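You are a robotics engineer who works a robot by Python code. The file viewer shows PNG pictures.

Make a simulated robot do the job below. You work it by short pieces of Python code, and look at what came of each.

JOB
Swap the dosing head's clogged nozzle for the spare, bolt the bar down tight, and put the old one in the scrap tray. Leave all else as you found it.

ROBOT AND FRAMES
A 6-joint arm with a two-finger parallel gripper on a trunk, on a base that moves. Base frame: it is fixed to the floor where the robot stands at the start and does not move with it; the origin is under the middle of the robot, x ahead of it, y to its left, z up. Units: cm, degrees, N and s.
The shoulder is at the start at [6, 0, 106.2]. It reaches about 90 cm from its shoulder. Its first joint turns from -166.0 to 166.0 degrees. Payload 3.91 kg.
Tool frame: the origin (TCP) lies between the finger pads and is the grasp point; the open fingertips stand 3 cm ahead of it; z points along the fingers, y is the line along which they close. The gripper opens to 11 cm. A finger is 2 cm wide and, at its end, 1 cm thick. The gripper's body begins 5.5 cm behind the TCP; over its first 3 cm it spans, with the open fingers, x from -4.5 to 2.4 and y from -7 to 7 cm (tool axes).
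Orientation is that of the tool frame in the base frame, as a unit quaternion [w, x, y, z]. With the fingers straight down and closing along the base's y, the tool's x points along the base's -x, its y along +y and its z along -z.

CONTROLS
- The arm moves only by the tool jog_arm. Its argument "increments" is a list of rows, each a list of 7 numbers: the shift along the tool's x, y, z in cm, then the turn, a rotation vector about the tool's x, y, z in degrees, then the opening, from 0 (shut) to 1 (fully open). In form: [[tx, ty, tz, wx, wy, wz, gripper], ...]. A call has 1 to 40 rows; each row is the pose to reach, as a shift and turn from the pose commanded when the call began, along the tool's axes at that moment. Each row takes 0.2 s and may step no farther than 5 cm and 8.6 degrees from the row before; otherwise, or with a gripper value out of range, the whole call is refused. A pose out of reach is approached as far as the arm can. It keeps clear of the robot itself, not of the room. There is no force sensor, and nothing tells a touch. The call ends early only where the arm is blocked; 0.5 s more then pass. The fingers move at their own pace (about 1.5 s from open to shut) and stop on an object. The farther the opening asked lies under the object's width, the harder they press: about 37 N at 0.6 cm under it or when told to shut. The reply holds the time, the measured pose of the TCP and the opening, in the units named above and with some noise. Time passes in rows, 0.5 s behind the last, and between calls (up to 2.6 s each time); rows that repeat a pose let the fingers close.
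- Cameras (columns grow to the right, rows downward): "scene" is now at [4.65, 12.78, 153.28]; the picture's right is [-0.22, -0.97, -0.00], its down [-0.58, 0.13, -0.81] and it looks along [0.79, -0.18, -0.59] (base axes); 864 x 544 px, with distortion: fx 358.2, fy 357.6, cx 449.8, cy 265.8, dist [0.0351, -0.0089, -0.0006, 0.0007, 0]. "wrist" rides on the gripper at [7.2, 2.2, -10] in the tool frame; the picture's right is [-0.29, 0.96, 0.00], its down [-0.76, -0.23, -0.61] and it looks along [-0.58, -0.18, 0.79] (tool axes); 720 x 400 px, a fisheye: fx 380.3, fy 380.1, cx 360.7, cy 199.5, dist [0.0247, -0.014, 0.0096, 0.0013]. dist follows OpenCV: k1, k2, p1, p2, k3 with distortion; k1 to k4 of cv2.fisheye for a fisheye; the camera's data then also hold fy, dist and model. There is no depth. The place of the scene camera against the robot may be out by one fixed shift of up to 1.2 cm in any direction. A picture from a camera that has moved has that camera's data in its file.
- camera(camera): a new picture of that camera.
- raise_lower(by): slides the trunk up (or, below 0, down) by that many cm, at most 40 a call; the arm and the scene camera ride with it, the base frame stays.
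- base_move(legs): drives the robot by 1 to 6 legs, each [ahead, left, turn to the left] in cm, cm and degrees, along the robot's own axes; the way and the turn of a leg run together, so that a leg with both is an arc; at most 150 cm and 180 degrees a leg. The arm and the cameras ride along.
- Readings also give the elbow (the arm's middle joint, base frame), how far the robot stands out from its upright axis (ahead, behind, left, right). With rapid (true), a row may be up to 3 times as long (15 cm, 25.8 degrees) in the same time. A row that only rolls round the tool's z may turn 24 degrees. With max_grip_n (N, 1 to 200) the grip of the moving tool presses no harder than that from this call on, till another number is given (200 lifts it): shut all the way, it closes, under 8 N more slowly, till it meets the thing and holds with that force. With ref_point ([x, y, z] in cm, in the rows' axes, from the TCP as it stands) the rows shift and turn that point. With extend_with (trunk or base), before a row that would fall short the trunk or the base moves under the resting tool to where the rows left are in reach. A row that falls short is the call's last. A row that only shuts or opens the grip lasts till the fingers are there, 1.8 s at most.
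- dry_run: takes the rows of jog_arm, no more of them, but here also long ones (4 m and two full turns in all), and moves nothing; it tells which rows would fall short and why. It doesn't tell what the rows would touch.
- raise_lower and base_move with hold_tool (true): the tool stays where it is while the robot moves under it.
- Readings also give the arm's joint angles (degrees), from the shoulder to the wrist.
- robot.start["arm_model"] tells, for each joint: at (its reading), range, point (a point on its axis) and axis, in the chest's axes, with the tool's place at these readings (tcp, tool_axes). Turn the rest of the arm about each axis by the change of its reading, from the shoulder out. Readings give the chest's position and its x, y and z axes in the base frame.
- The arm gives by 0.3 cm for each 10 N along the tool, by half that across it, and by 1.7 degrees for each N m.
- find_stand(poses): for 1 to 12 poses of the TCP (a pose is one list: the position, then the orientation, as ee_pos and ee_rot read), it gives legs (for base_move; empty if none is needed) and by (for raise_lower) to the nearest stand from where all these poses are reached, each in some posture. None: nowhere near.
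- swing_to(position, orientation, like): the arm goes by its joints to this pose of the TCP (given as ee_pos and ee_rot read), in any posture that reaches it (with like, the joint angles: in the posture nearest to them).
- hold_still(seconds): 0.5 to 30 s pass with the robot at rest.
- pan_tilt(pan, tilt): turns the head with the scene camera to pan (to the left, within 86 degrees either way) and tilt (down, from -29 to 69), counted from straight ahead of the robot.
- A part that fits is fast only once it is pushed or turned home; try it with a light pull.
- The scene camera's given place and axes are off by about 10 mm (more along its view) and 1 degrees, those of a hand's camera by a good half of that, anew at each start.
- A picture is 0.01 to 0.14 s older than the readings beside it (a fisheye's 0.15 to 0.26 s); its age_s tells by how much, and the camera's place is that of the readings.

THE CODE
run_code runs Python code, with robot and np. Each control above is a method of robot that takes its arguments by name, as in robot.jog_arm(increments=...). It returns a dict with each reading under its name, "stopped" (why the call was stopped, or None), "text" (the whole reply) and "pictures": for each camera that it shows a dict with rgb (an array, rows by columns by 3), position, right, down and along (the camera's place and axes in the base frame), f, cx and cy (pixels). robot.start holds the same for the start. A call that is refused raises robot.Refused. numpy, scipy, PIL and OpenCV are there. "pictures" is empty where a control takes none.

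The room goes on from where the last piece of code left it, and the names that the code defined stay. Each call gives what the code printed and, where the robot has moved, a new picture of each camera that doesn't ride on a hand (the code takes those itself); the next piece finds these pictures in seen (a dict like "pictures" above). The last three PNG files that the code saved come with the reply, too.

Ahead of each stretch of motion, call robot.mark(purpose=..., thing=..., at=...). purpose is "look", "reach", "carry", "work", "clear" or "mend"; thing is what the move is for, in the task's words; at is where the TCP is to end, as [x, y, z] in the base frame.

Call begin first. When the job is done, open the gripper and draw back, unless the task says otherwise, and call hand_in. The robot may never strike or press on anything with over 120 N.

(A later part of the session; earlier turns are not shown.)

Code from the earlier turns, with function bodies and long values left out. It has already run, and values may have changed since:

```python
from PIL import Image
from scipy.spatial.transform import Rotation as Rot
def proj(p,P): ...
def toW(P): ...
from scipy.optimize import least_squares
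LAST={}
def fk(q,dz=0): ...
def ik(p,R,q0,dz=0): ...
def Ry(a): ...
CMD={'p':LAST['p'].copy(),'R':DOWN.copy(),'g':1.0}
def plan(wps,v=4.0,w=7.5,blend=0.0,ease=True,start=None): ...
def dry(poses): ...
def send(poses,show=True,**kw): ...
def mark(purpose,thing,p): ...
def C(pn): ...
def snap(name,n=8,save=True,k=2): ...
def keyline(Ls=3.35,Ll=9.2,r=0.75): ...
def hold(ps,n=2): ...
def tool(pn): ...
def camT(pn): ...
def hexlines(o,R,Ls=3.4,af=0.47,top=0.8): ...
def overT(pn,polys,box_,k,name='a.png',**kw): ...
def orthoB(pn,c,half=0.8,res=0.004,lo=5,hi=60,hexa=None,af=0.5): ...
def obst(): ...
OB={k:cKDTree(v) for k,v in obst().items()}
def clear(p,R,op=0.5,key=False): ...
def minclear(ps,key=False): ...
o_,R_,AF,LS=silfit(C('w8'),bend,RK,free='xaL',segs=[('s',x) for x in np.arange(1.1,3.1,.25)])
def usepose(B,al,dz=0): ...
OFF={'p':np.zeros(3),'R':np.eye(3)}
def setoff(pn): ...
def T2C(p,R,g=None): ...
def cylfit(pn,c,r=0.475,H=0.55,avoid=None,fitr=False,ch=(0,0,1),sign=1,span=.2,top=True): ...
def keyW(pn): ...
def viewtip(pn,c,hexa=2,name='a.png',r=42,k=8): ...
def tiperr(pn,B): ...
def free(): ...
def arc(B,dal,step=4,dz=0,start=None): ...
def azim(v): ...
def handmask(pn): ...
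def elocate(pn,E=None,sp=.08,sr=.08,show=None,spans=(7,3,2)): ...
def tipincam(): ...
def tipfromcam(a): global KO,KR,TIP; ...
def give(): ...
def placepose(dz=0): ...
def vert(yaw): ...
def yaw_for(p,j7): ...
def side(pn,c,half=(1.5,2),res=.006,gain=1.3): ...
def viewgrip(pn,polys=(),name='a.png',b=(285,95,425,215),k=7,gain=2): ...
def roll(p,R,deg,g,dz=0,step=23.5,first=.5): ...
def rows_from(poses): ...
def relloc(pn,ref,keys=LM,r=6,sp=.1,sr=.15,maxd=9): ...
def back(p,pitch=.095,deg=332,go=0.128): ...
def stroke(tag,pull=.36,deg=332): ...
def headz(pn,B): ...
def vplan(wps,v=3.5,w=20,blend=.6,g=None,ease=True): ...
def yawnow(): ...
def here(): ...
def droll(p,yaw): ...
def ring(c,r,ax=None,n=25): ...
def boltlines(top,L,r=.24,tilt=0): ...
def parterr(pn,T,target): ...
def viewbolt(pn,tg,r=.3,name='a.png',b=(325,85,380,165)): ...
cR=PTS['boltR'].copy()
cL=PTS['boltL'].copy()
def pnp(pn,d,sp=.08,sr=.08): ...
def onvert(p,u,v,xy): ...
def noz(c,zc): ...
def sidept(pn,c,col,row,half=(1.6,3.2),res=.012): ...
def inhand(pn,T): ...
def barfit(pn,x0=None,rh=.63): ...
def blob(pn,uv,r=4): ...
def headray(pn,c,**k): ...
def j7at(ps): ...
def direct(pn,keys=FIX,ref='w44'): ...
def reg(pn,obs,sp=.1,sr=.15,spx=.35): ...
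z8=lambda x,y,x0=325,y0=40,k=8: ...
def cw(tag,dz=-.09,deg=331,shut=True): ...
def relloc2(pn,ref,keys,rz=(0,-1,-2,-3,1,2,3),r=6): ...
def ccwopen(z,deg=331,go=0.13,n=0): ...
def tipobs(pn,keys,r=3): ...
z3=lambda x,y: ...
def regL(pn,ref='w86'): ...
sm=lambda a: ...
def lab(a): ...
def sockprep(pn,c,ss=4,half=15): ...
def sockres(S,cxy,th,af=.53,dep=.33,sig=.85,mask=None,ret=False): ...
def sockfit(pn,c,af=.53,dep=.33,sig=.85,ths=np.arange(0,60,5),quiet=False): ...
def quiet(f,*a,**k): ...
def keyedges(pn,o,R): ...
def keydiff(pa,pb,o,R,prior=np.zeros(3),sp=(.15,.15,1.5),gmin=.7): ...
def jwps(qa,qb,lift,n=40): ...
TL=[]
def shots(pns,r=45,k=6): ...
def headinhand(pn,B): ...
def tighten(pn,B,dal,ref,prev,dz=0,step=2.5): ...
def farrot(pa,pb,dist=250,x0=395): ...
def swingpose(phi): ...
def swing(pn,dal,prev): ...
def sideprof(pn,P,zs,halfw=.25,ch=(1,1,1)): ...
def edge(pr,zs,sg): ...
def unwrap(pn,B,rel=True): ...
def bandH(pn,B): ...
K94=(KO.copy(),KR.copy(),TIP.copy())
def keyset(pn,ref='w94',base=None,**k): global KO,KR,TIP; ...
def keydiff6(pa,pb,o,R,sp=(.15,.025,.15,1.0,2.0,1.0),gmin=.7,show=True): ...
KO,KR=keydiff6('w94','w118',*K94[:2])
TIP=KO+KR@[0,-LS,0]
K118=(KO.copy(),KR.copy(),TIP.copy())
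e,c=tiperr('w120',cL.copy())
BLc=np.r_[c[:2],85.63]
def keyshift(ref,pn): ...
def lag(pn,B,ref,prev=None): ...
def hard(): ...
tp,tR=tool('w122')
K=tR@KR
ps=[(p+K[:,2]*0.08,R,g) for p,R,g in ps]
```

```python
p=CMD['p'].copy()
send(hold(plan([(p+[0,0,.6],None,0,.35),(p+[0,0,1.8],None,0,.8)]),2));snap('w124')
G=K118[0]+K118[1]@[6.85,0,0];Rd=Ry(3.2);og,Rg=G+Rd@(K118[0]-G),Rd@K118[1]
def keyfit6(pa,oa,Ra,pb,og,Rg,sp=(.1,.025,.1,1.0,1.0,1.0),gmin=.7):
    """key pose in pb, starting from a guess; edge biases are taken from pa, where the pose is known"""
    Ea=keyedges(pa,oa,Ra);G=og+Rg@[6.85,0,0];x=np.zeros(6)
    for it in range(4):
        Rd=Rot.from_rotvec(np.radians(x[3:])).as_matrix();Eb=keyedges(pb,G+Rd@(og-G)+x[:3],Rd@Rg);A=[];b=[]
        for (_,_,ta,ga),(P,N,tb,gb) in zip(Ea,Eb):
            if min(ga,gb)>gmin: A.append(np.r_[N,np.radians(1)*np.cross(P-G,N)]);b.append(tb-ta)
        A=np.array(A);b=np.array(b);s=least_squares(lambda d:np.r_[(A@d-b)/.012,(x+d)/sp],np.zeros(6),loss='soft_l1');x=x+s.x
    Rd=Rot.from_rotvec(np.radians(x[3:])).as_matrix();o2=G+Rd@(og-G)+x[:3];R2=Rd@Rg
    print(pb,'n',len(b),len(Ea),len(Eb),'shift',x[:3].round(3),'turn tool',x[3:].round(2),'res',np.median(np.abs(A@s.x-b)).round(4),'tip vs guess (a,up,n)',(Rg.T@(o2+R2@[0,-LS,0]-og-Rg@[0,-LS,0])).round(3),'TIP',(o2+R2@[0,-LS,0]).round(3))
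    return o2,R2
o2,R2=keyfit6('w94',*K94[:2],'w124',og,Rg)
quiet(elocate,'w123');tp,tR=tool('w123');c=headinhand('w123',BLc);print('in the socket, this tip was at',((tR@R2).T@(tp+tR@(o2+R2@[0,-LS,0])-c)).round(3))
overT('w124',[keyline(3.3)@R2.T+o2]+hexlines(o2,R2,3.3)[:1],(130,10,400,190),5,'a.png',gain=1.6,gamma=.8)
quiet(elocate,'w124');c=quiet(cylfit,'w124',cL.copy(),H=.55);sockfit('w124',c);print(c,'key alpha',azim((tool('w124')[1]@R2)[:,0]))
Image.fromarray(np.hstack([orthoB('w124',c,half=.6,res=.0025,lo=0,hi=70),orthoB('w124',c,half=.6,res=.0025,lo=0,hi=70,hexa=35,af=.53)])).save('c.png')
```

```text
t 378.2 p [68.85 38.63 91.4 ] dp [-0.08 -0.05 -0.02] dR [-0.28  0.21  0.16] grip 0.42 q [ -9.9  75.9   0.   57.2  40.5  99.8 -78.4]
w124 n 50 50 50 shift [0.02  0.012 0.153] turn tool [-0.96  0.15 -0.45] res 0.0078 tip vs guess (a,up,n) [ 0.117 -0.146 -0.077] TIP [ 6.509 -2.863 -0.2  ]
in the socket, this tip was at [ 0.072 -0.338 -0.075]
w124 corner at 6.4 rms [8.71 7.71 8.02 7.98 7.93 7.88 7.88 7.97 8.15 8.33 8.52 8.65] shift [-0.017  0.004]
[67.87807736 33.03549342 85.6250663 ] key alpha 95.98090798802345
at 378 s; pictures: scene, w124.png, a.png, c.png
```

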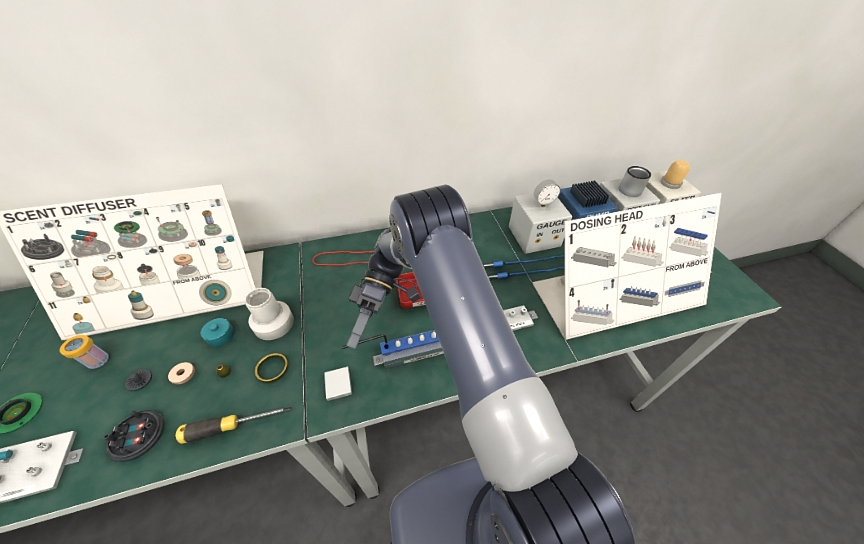

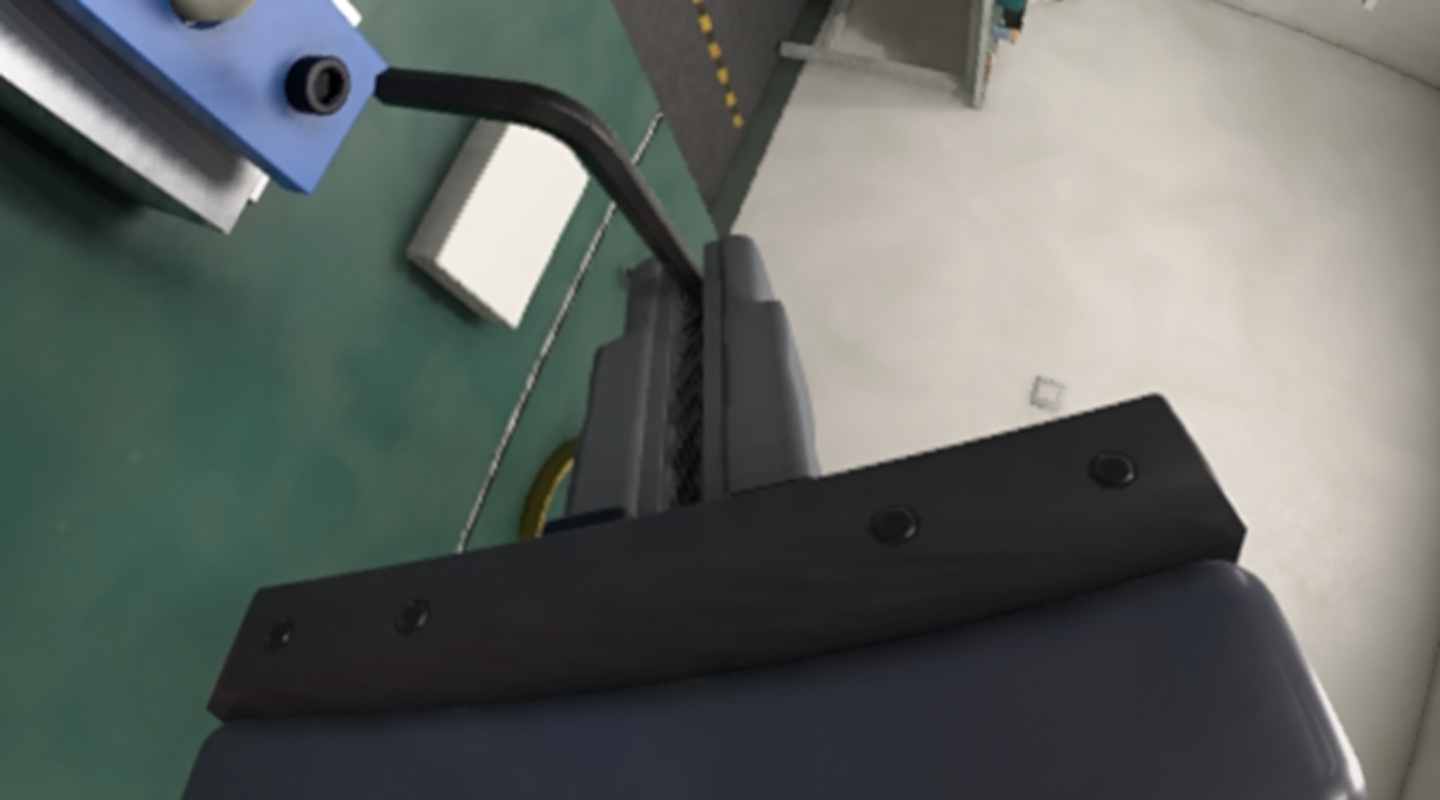

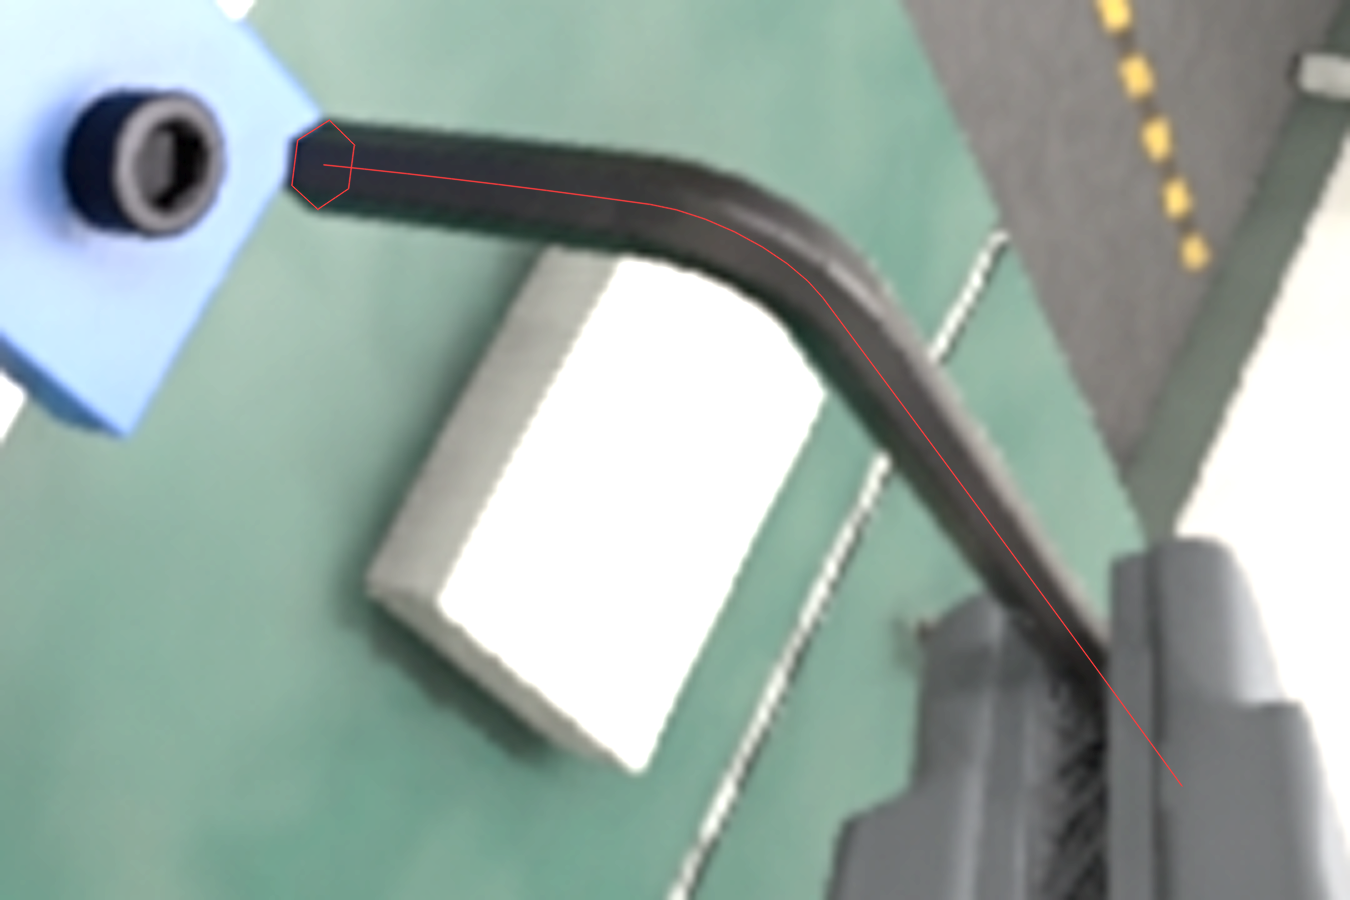

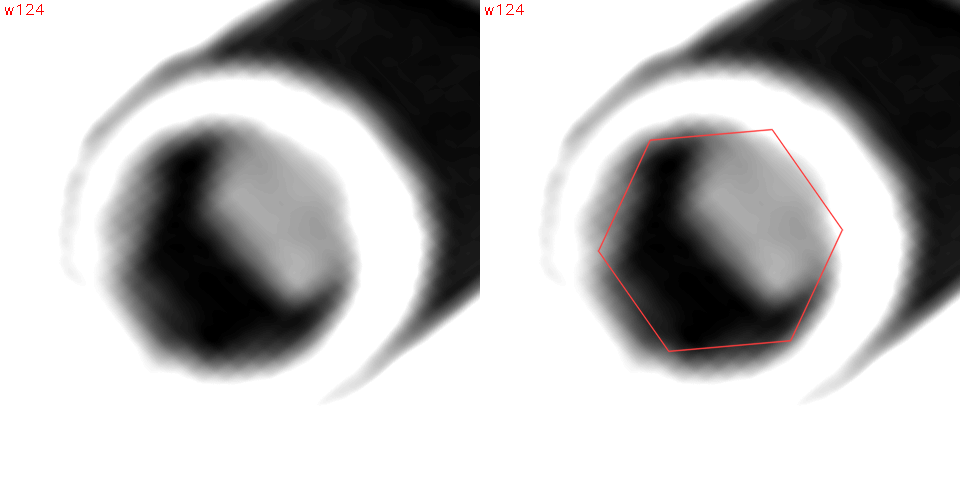

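```python
cam=camT('w124')['position'];T2_=o2+R2@[0,-LS,0];u=(cam-T2_)/np.linalg.norm(cam-T2_)
KO=o2+0.1*u;KR=R2;TIP=KO+KR@[0,-LS,0];K124=(KO.copy(),KR.copy(),TIP.copy());print('grip pt',(KO+KR@[6.85,0,0]).round(2),'TIP',TIP.round(3))
print(OB['card'].data.min(0),OB['card'].data.max(0),LAST['elbow'],toW(np.array(LAST['elbow'])))
def elbow(q):
    # the elbow lies in the arm's plane, 36.5 from the shoulder
    q2=np.array(q,float).copy();q2[3]=0;q2[4:]=0;p0,R0=fk(q2);d=R0[:,2];return None
q=LAST['q'];rows=[]
for al in range(64,-60,-10):
    p,R=usepose(cR,al,-.3);q,e_=ik(p,R,q);w=p-20.5*R[:,2]
    link=np.linspace(p-13*R[:,2],w,5);d=OB['card'].query(link)[0].min()
    print(al,q.round(0),'wrist',w.round(0),'axis to card %.1f'%d,min(((v[1],k,v[0]) for k,v in clear(p,R,.5).items())))
```

```text
grip pt [0.   0.09 2.34] TIP [ 6.517 -2.819 -0.29 ]
[ 62.5 -50.   80. ] [ 71.95 -10.   107.  ] [58.78, -29.79, 125.29] [ 61.38650863  23.96307697 125.29      ]
64 [ 15.  75.   0.  65.  45.  91. -80.] wrist [79.  4. 99.] axis to card 17.0 (2.3, 'fing', 'bar')
54 [ 18.  73.   0.  70.  51.  86. -79.] wrist [77.  2. 99.] axis to card 14.3 (3.1, 'fing', 'bar')
44 [ 20.  71.   0.  75.  57.  80. -79.] wrist [74.  1. 99.] axis to card 12.0 (3.7, 'fing', 'bar')
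34 [ 22.  70.   0.  80.  64.  75. -80.] wrist [72.  0. 99.] axis to card 10.4 (4.3, 'fing', 'bar')
24 [ 24.  68.   0.  86.  72.  70. -82.] wrist [69. -0. 99.] axis to card 9.8 (4.4, 'fing', 'bar')
14 [ 25.  67.   0.  91.  81.  65. -86.] wrist [66.  0. 99.] axis to card 10.6 (4.2, 'fing', 'bar')
4 [ 26.  65.   0.  97.  92.  62. -90.] wrist [63.  1. 99.] axis to card 12.2 (4.1, 'fing', 'bar')
-6 [ 26.  65.   0. 102. 104.  60. -96.] wrist [60.  2. 99.] axis to card 14.6 (4.0, 'fing', 'bar')
-16 [  26.   64.    0.  107.  118.   60. -102.] wrist [58.  4. 99.] axis to card 17.1 (3.9, 'fing', 'bar')
-26 [  24.   64.    0.  112.  132.   61. -107.] wrist [56.  6. 99.] axis to card 19.2 (3.9, 'fing', 'bar')
-36 [  21.   64.    0.  116.  147.   65. -110.] wrist [54.  8. 99.] axis to card 20.8 (4.0, 'fing', 'bar')
-46 [  16.   65.    0.  120.  161.   68. -112.] wrist [53. 11. 99.] axis to card 22.5 (4.2, 'fing', 'bar')
-56 [  11.   65.    0.  122.  177.   71. -110.] wrist [52. 14. 99.] axis to card 24.3 (4.4, 'fing', 'bar')
at 378 s; pictures: none, as the robot has not moved
```

```python
OFF['p']=np.array([-0.03,0.08,0.0]);OFF['R']=Rot.from_rotvec([.25,-.3,.15],degrees=True).as_matrix()
a0=azim((free()[1]@KR)[:,0])
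wp=[(CMD['p']+[0,0,2.3],CMD['R'],0,1.5)]+[T2C(*usepose(cL+(cR-cL)*f+[1.0*np.sin(np.pi*f),0,0],a0+(54.5-a0)*f,4.0),0) for f in(.25,.5,.75,1.0)]+[T2C(*usepose(cR,54.5,1.5),0)+(1.3,)]
ps=plan(wp,v=3.6,w=8,blend=.5);mc=minclear(ps,key=True);print(len(ps),mc);t=dry(ps);print(t[:100])
if min(v[1] for v in mc.values())>1.2 and 'fall short' not in t:
    mark('carry','hex key',usepose(cR,54.5,-.3)[0])
    send(hold(ps,2));snap('w125')
```

```text
11 {'fing': ('noz', 3.9), 'body': ('bar', 6.1), 'back': ('table', 7.9), 'cam': ('noz', 6.0), 'key': ('bar', 1.9)}
every row is in reach
t 381.3 p [72.99 19.99 91.39] dp [-0.01 -0.21  0.01] dR [-0.17  0.28  0.16] grip 0.42 q [ 17.7  70.8   0.   70.5  50.5  87.1 -77.8]
at 381 s; pictures: scene, w125.png
```

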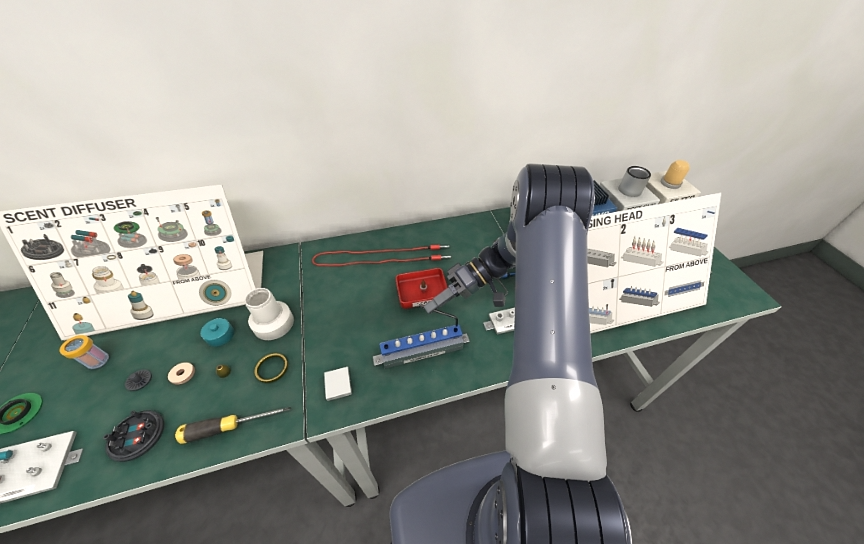

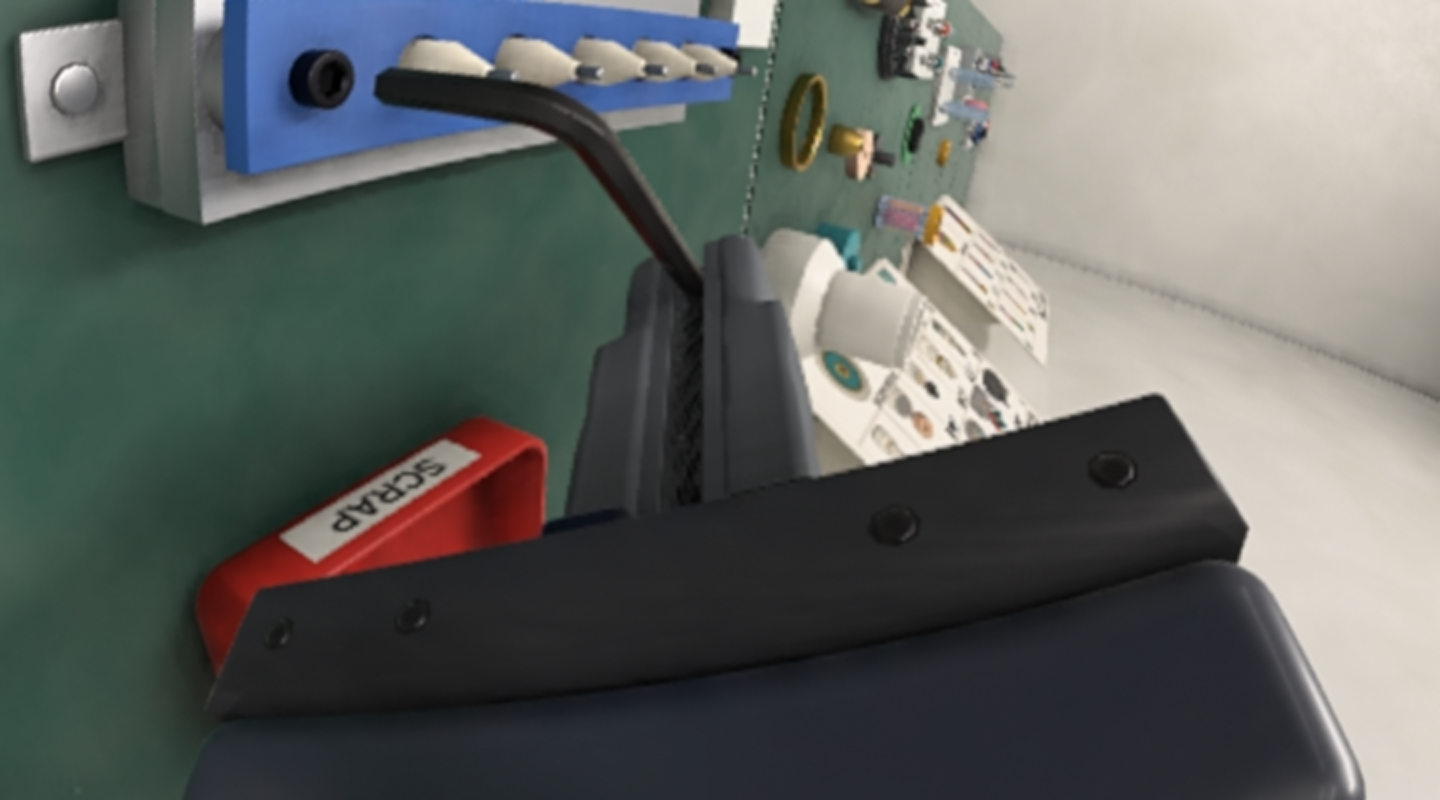

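```python
elocate('w125',show='b.png');print((tool('w125')[0]-CMD['p']).round(3));print('key shift',keyshift('w124','w125').round(3))
e,c=tiperr('w125',cR.copy());sockfit('w125',c);K=keyW('w125')[1];print('alpha',azim(K[:,0]),'tilt',np.degrees(K[:2,1]).round(2))
Image.fromarray(np.hstack([orthoB('w125',c,half=.6,res=.0025,lo=0,hi=40),orthoB('w125',c,half=.6,res=.0025,lo=0,hi=40,hexa=54.5,af=.53)])).save('c.png')
viewtip('w125',c,54.5,r=45)
```

```text
w125 edges 72 inl 69 pert [ 0.017  0.068  0.053  0.012 -0.009 -0.223]
[ 0.01  -0.143  0.061]
key shift [0.003 0.005 0.031 0.01 ]
w125 cyl [68.532 16.666 85.625] r 0.481 n 38 rms 0.006
tip-socket [-0.005 -0.109  1.553]
w125 corner at 42.8 rms [5.97 6.26 6.45 6.45 6.26 5.81 5.65 5.42 5.27 5.26 5.4  5.66] shift [-0.025 -0.014]
alpha 54.58682312533812 tilt [-0.03 -0.09]
at 381 s; pictures: b.png, c.png, a.png
```

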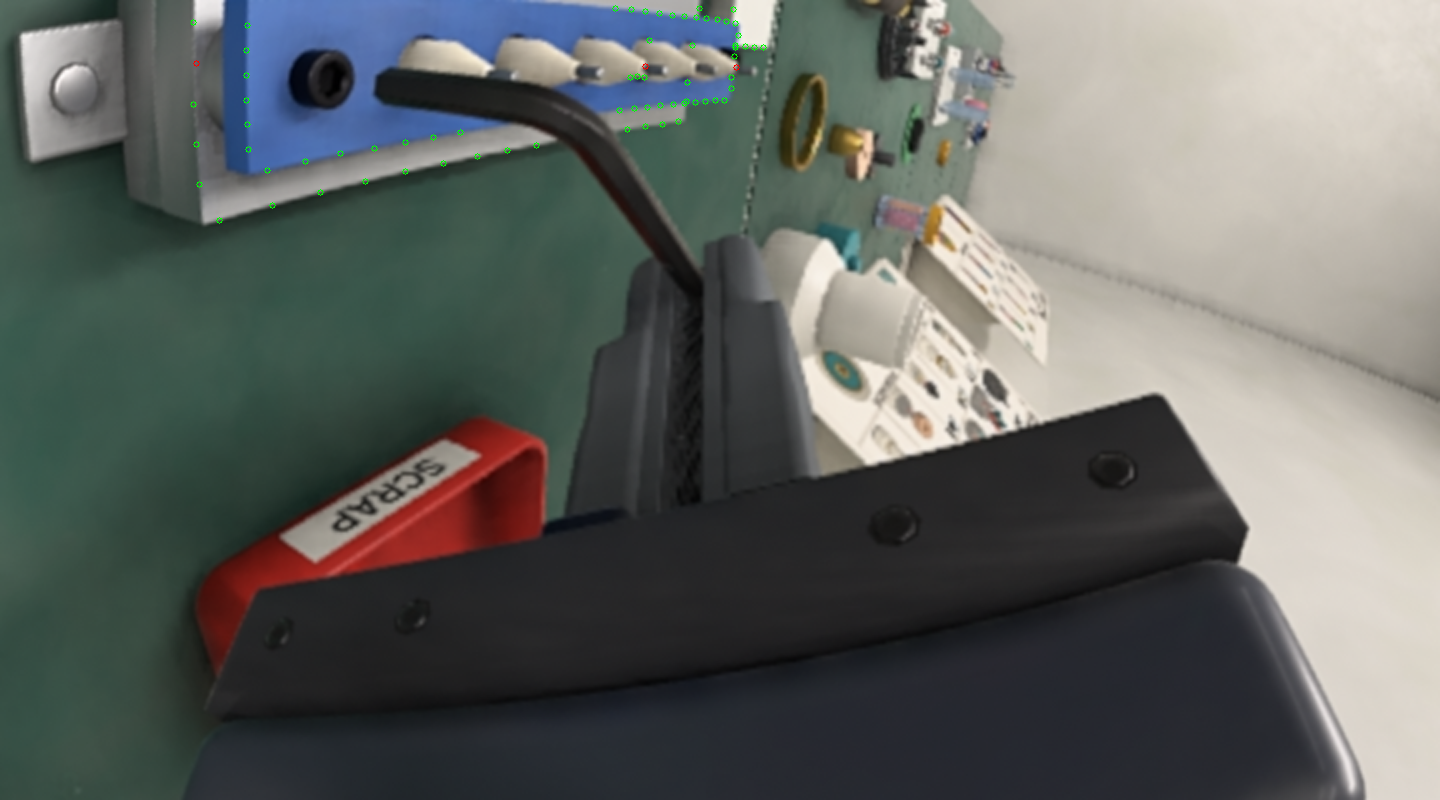

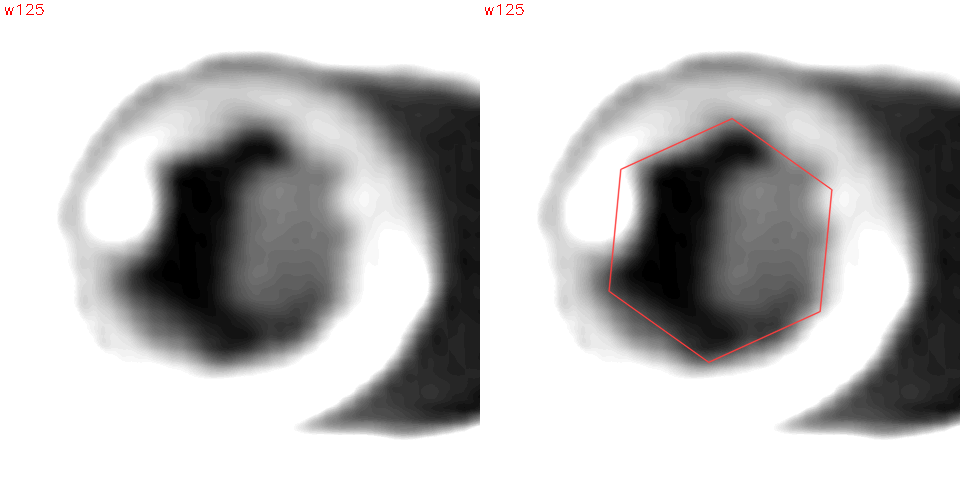

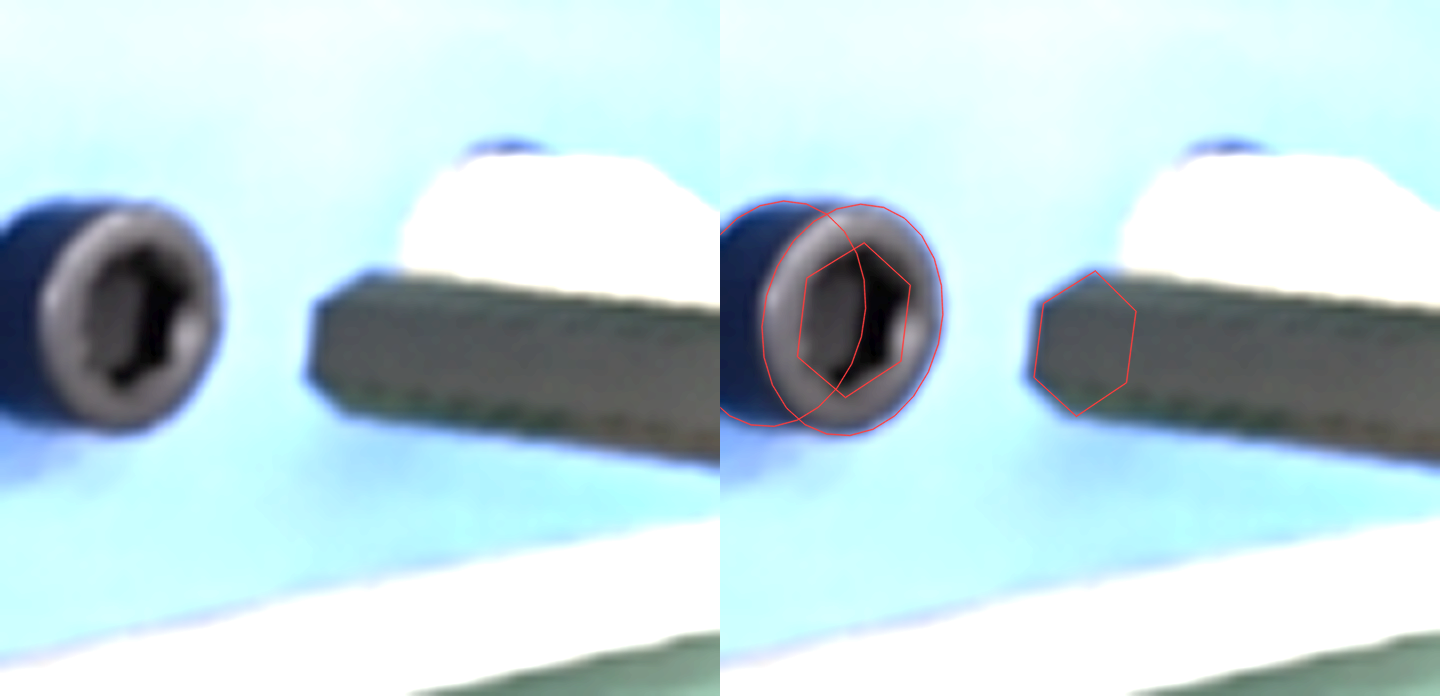

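```python
setoff('w125');OFF['p']=OFF['p']*.75+np.array([-0.03,0.08,0.0])*.25
p,R,_=T2C(*usepose(np.r_[c[:2],85.63],50.8,0.25));print((p-CMD['p']).round(2))
send(hold(plan([(p,R,0,.7)]),2));snap('w126',save=False)
elocate('w126');print((tool('w126')[0]-CMD['p']).round(3))
e,c=tiperr('w126',cR.copy());print('alpha',azim(keyW('w126')[1][:,0]))
viewtip('w126',c,51,r=40,k=9)
```

```text
off [-0.01  0.14 -0.06] [ 0.16 -0.27  0.06]
[ 0.22 -0.2  -1.29]
t 382.6 p [73.2  19.77 90.01] dp [-0.02 -0.22 -0.08] dR [-0.08  0.02 -0.15] grip 0.42 q [ 18.5  71.7   0.   72.   53.1  83.9 -78.7]
w126 edges 59 inl 51 pert [-0.09   0.097  0.15  -0.354 -0.043 -0.342]
[-0.111 -0.124  0.068]
w126 cyl [68.508 16.684 85.625] r 0.487 n 30 rms 0.005
tip-socket [-0.104 -0.001  0.269]
alpha 50.374899837084236
at 383 s; pictures: scene, a.png
```

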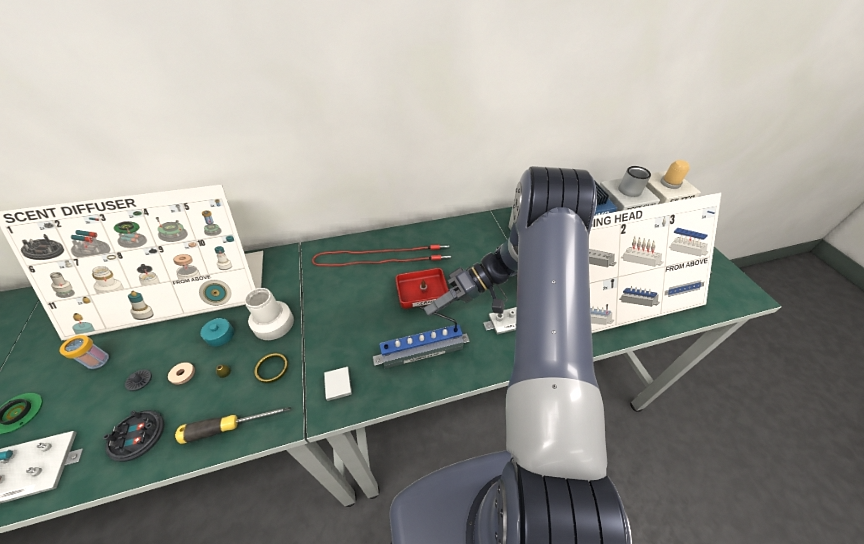

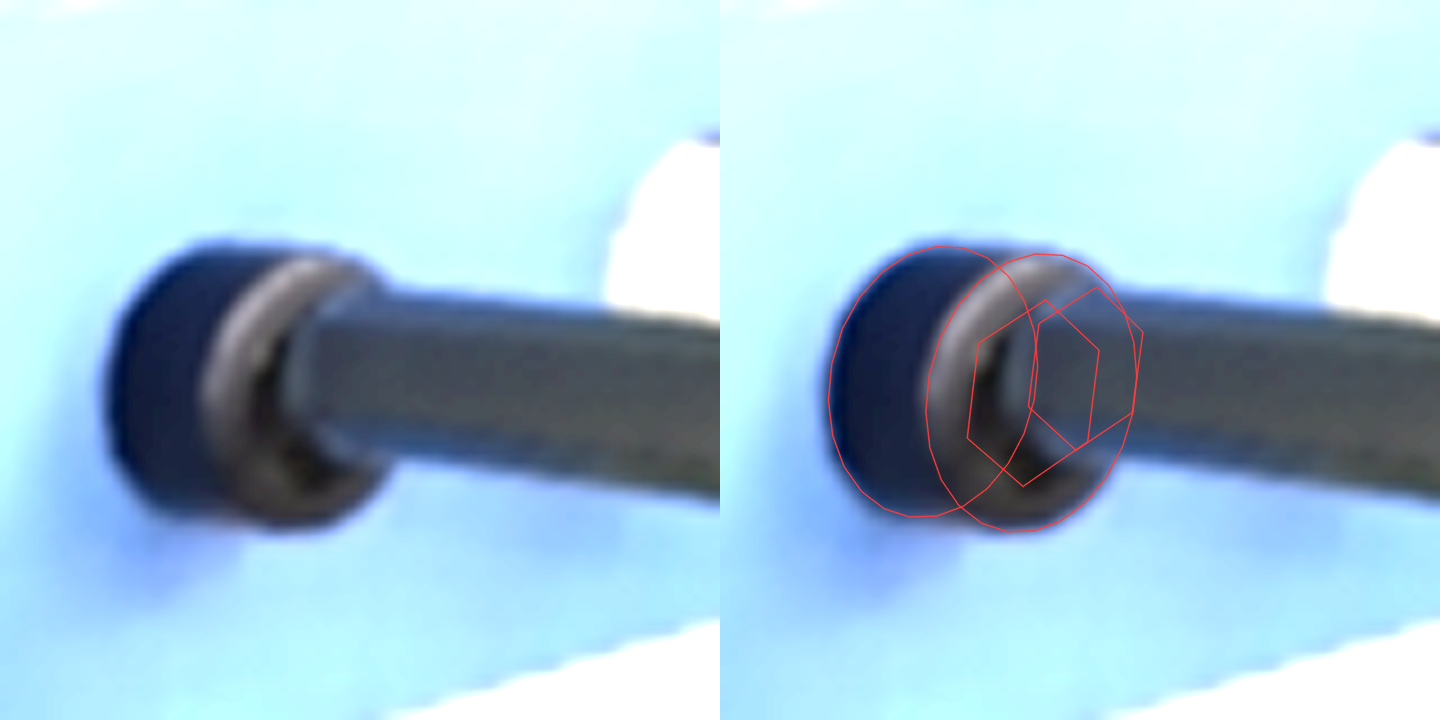

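```python
send(hold([(CMD['p']+[0.075,0,-0.1],CMD['R'],0)],2));snap('w127',save=False)
elocate('w127');print((tool('w127')[0]-CMD['p']).round(3))
e,c=tiperr('w127',cR.copy());print('alpha',azim(keyW('w127')[1][:,0]))
viewtip('w127',c,51,r=40,k=9)
```

```text
t 383.3 p [73.41 19.95 90.  ] dp [ 0.11 -0.05  0.01] dR [-0.08  0.02 -0.15] grip 0.42 q [ 18.5  71.9   0.   71.6  53.1  84.  -78.5]
w127 edges 57 inl 51 pert [-0.241 -0.111  0.031 -0.008 -0.499 -0.182]
[-0.127 -0.158  0.039]
w127 cyl [68.518 16.66  85.625] r 0.476 n 30 rms 0.007
tip-socket [-0.012  0.002  0.084]
alpha 50.53678424140057
at 383 s; pictures: scene, a.png
```

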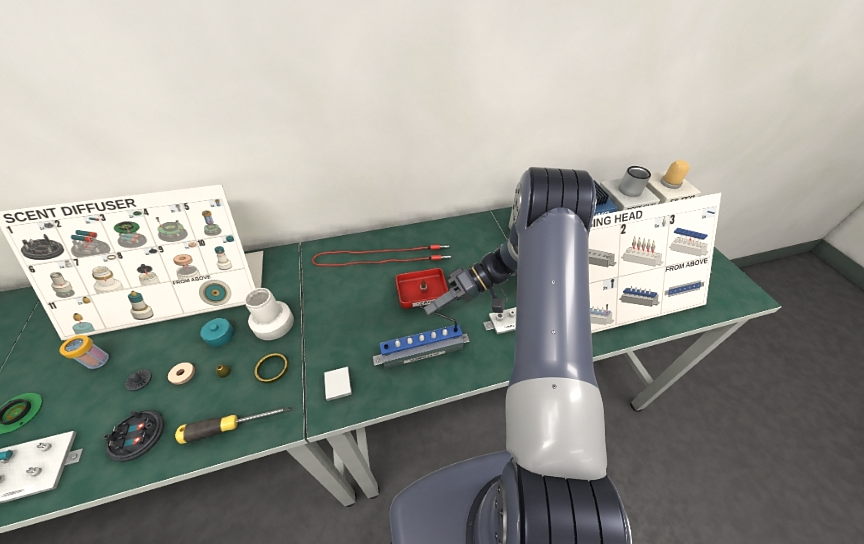

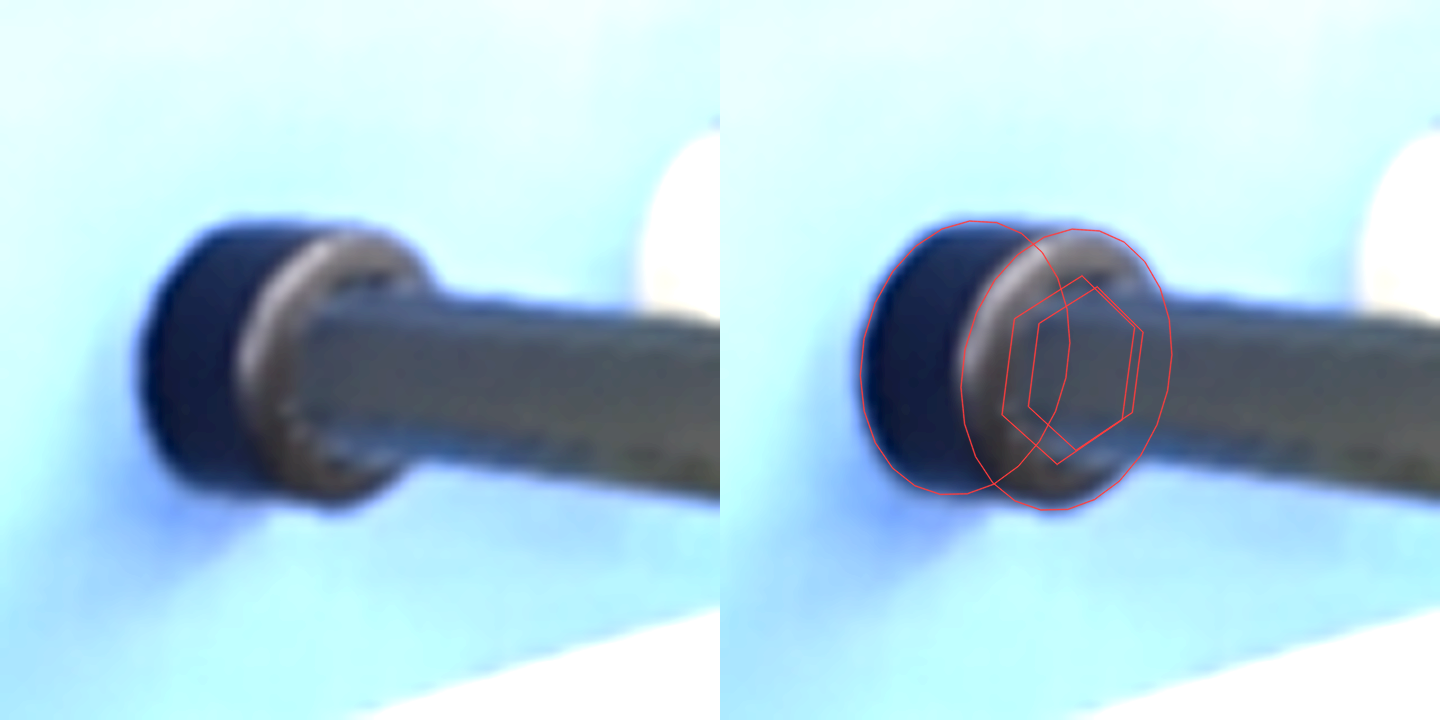

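```python
mark('work','bolt',usepose(cR,-45,-.3)[0])
send(hold(plan([(CMD['p']+[0.005,0,-0.37],None,0,.2)]),2));snap('w128',save=False)
elocate('w128');print((tool('w128')[0]-CMD['p']).round(3),'key shift',keyshift('w127','w128').round(3))
e,c=tiperr('w128',cR.copy());print('alpha',azim(keyW('w128')[1][:,0]),'head px',proj(C('w128'),c)[0].round(1),'(seated at the left bolt: 199.3, 44.1)')
viewtip('w128',c,51,r=40,k=9)
```

```text
t 384.6 p [73.34 19.97 89.52] dp [ 0.04 -0.02 -0.1 ] dR [-0.03  0.23 -0.18] grip 0.42 q [ 18.4  72.5   0.   71.3  53.1  83.9 -78.4]
w128 edges 55 inl 50 pert [-0.108 -0.07   0.18  -0.036 -0.597 -0.227]
[-0.072 -0.093  0.078] key shift [0.005 0.004 0.004 0.003]
w128 cyl [68.525 16.658 85.625] r 0.476 n 31 rms 0.006
tip-socket [ 0.029  0.077 -0.24 ]
alpha 50.46229289991035 head px [197.7  42.4] (seated at the left bolt: 199.3, 44.1)
at 385 s; pictures: scene, a.png
```

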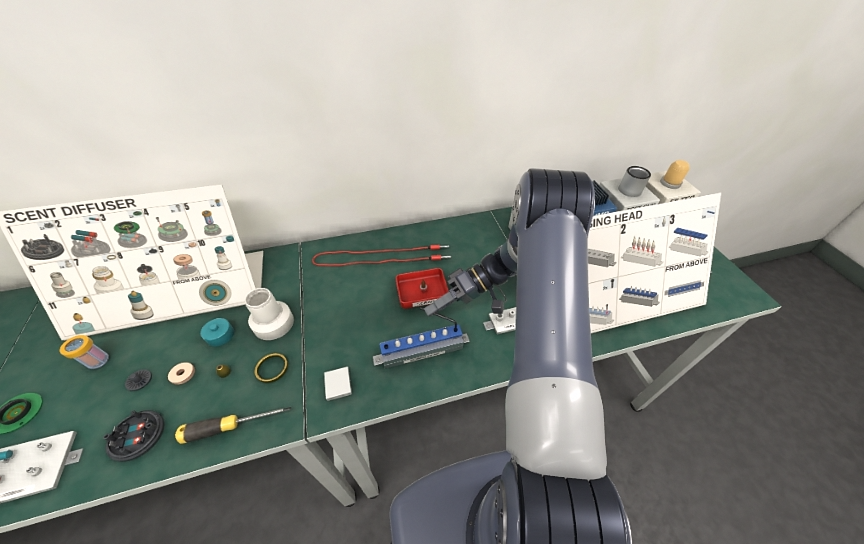

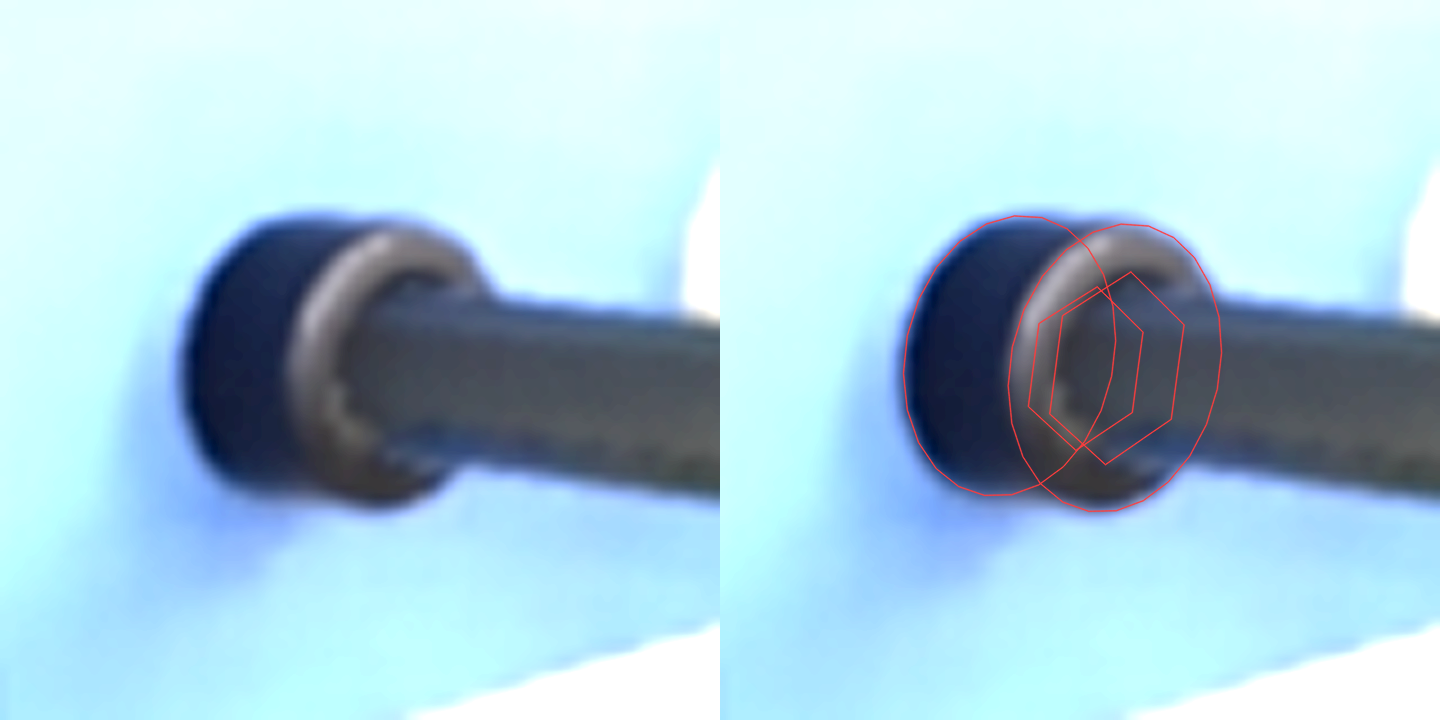

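```python
OFF['p']=np.array([0.03,0.10,-0.03]);OFF['R']=Rot.from_rotvec([.2,-.2,.2],degrees=True).as_matrix()
fp,fR=free();BRc=np.r_[(fp+fR@TIP)[:2],85.63]+[0,-0.02,0];OFF['p']=OFF['p'];print(BRc,(fp+fR@TIP))
def lag(pn,B,ref,prev=None):
    quiet(elocate,pn,sr=.04);tp,tR=tool(pn);fp,fR=free();G=KO+KR@[6.6,0,0];K=tR@KR;x=keyshift(ref,pn);c=headinhand(pn,B)
    ac=azim((fR@KR)[:,0]);am=azim((LAST['R']@KR)[:,0]);gv=K.T@(LAST['p']+LAST['R']@G-fp-fR@G);th=K.T@(tp+tR@TIP-c);dl=(am-ac+180)%360-180;px=proj(C(pn),c)[0]
    print(pn,'alpha %.1f'%((ac+180)%360-180),'lag %.2f'%dl,'| rot',(K.T@Rot.from_matrix(LAST['R']@fR.T).as_rotvec(degrees=True)).round(2),'| give',gv.round(2),'pic',(K.T@(tp+tR@G-fp-fR@G)).round(2),'| key shift',x.round(3),'tip-head',th.round(2),'grip',LAST['grip_width'],'head px',px.round(1),'j5',LAST['q'][4])
    TL.append((pn,ac,gv[2],dl,px[1],px[0]))
def hard(): t=TL[-1];return t[3]>1.2 or t[2]<-.33 or t[4]>46.5 or t[5]<195.5 or bool(LAST['stopped'])
NP=[129]
def go(n,d=-6,dz=0):
    for k in range(n):
        tighten('w%d'%NP[0],BRc,d,'w128',None,dz=dz if k==0 else 0,step=3);NP[0]+=1
        if hard(): print('hard');break
go(3,dz=-.16)
shots([t[0] for t in TL[-3:]])
```

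```text
[68.56448642 16.68166422 85.63      ] [68.56448642 16.70166422 85.39103938]
w129 alpha 44.7 lag 0.02 | rot [0.22 0.02 0.04] | give [-0.   -0.05  0.01] pic [-0.02  0.11  0.03] | key shift [0.022 0.027 0.017 0.01 ] tip-head [ 0.03 -0.29  0.02] grip 0.42 head px [200.5  41.9] j5 56.8
w130 alpha 38.7 lag 0.73 | rot [0.36 0.73 0.38] | give [ 0.06  0.08 -0.03] pic [ 0.02  0.09 -0.06] | key shift [ 0.074  0.019 -0.008 -0.007] tip-head [ 0.09 -0.35 -0.01] grip 0.42 head px [200.3  42.1] j5 60.6
w131 alpha 32.7 lag 0.71 | rot [0.34 0.71 0.05] | give [-0.    0.02 -0.1 ] pic [ 0.02  0.08 -0.05] | key shift [-0.01   0.004 -0.028 -0.016] tip-head [ 0.07 -0.32 -0.01] grip 0.42 head px [200.   42.4] j5 64.9
at 388 s; pictures: scene, a.png
```

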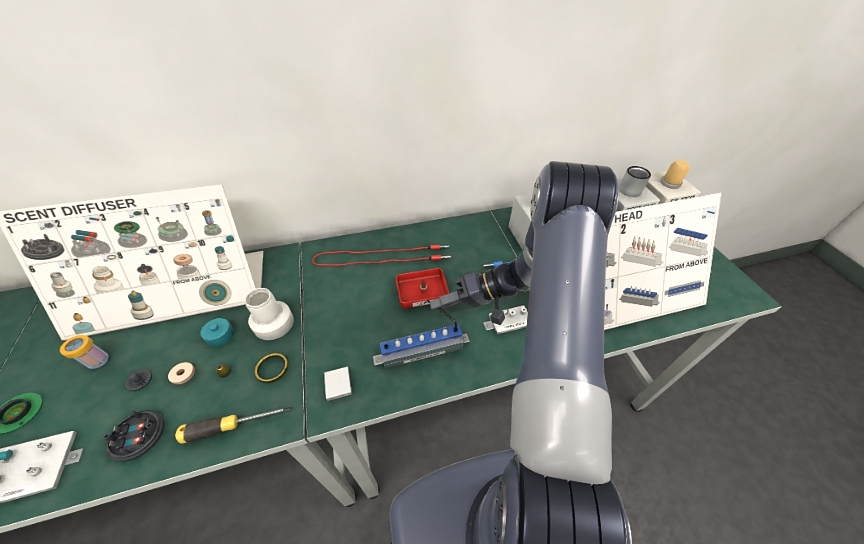

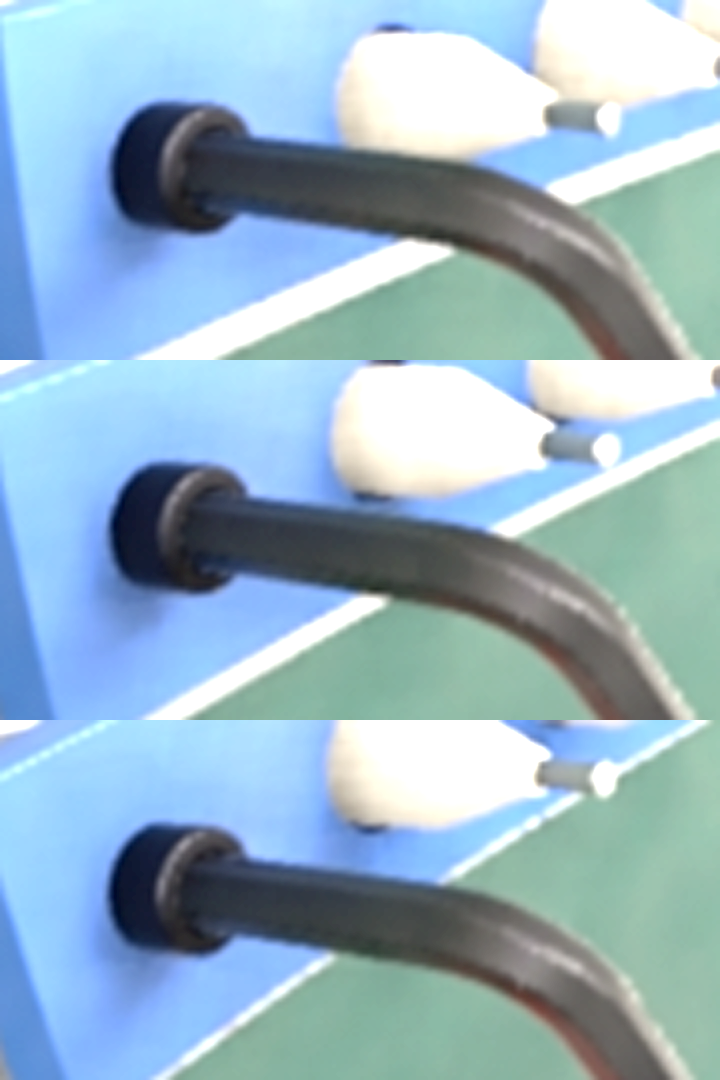

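```python
def hard(): t=TL[-1];return t[3]>1.2 or t[2]<-.33 or t[4]>45.0 or t[5]<197.8 or bool(LAST['stopped'])
go(6)
shots([t[0] for t in TL[-3:]])
```

```text
w132 alpha 26.7 lag 0.53 | rot [0.13 0.53 0.19] | give [0.06 0.1  0.09] pic [ 0.03  0.08 -0.05] | key shift [-0.025 -0.012 -0.034 -0.02 ] tip-head [ 0.08 -0.34 -0.04] grip 0.42 head px [199.8  43. ] j5 69.8
w133 alpha 20.7 lag 0.58 | rot [0.21 0.58 0.14] | give [-0.04  0.14 -0.1 ] pic [-0.03  0.13 -0.06] | key shift [-0.045 -0.025 -0.04  -0.027] tip-head [ 0.03 -0.29 -0.03] grip 0.42 head px [199.5  43.4] j5 74.8
w134 alpha 14.7 lag 0.91 | rot [-0.02  0.91  0.43] | give [ 0.1   0.12 -0.07] pic [ 0.04  0.07 -0.13] | key shift [-0.075 -0.051 -0.061 -0.04 ] tip-head [ 0.1  -0.38 -0.09] grip 0.42 head px [199.4  44.2] j5 80.4
w135 alpha 8.7 lag 0.79 | rot [0.14 0.79 0.44] | give [ 0.16  0.15 -0.2 ] pic [ 0.07  0.05 -0.15] | key shift [-0.094 -0.073 -0.05  -0.044] tip-head [ 0.11 -0.4  -0.13] grip 0.42 head px [199.1  45. ] j5 86.6
w136 alpha 2.7 lag 0.87 | rot [0.2  0.87 0.29] | give [ 0.08 -0.06 -0.15] pic [ 0.09  0.01 -0.16] | key shift [-0.109 -0.088 -0.045 -0.052] tip-head [ 0.12 -0.42 -0.14] grip 0.42 head px [199.1  45.3] j5 93.3
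hard
at 392 s; pictures: scene, a.png
```

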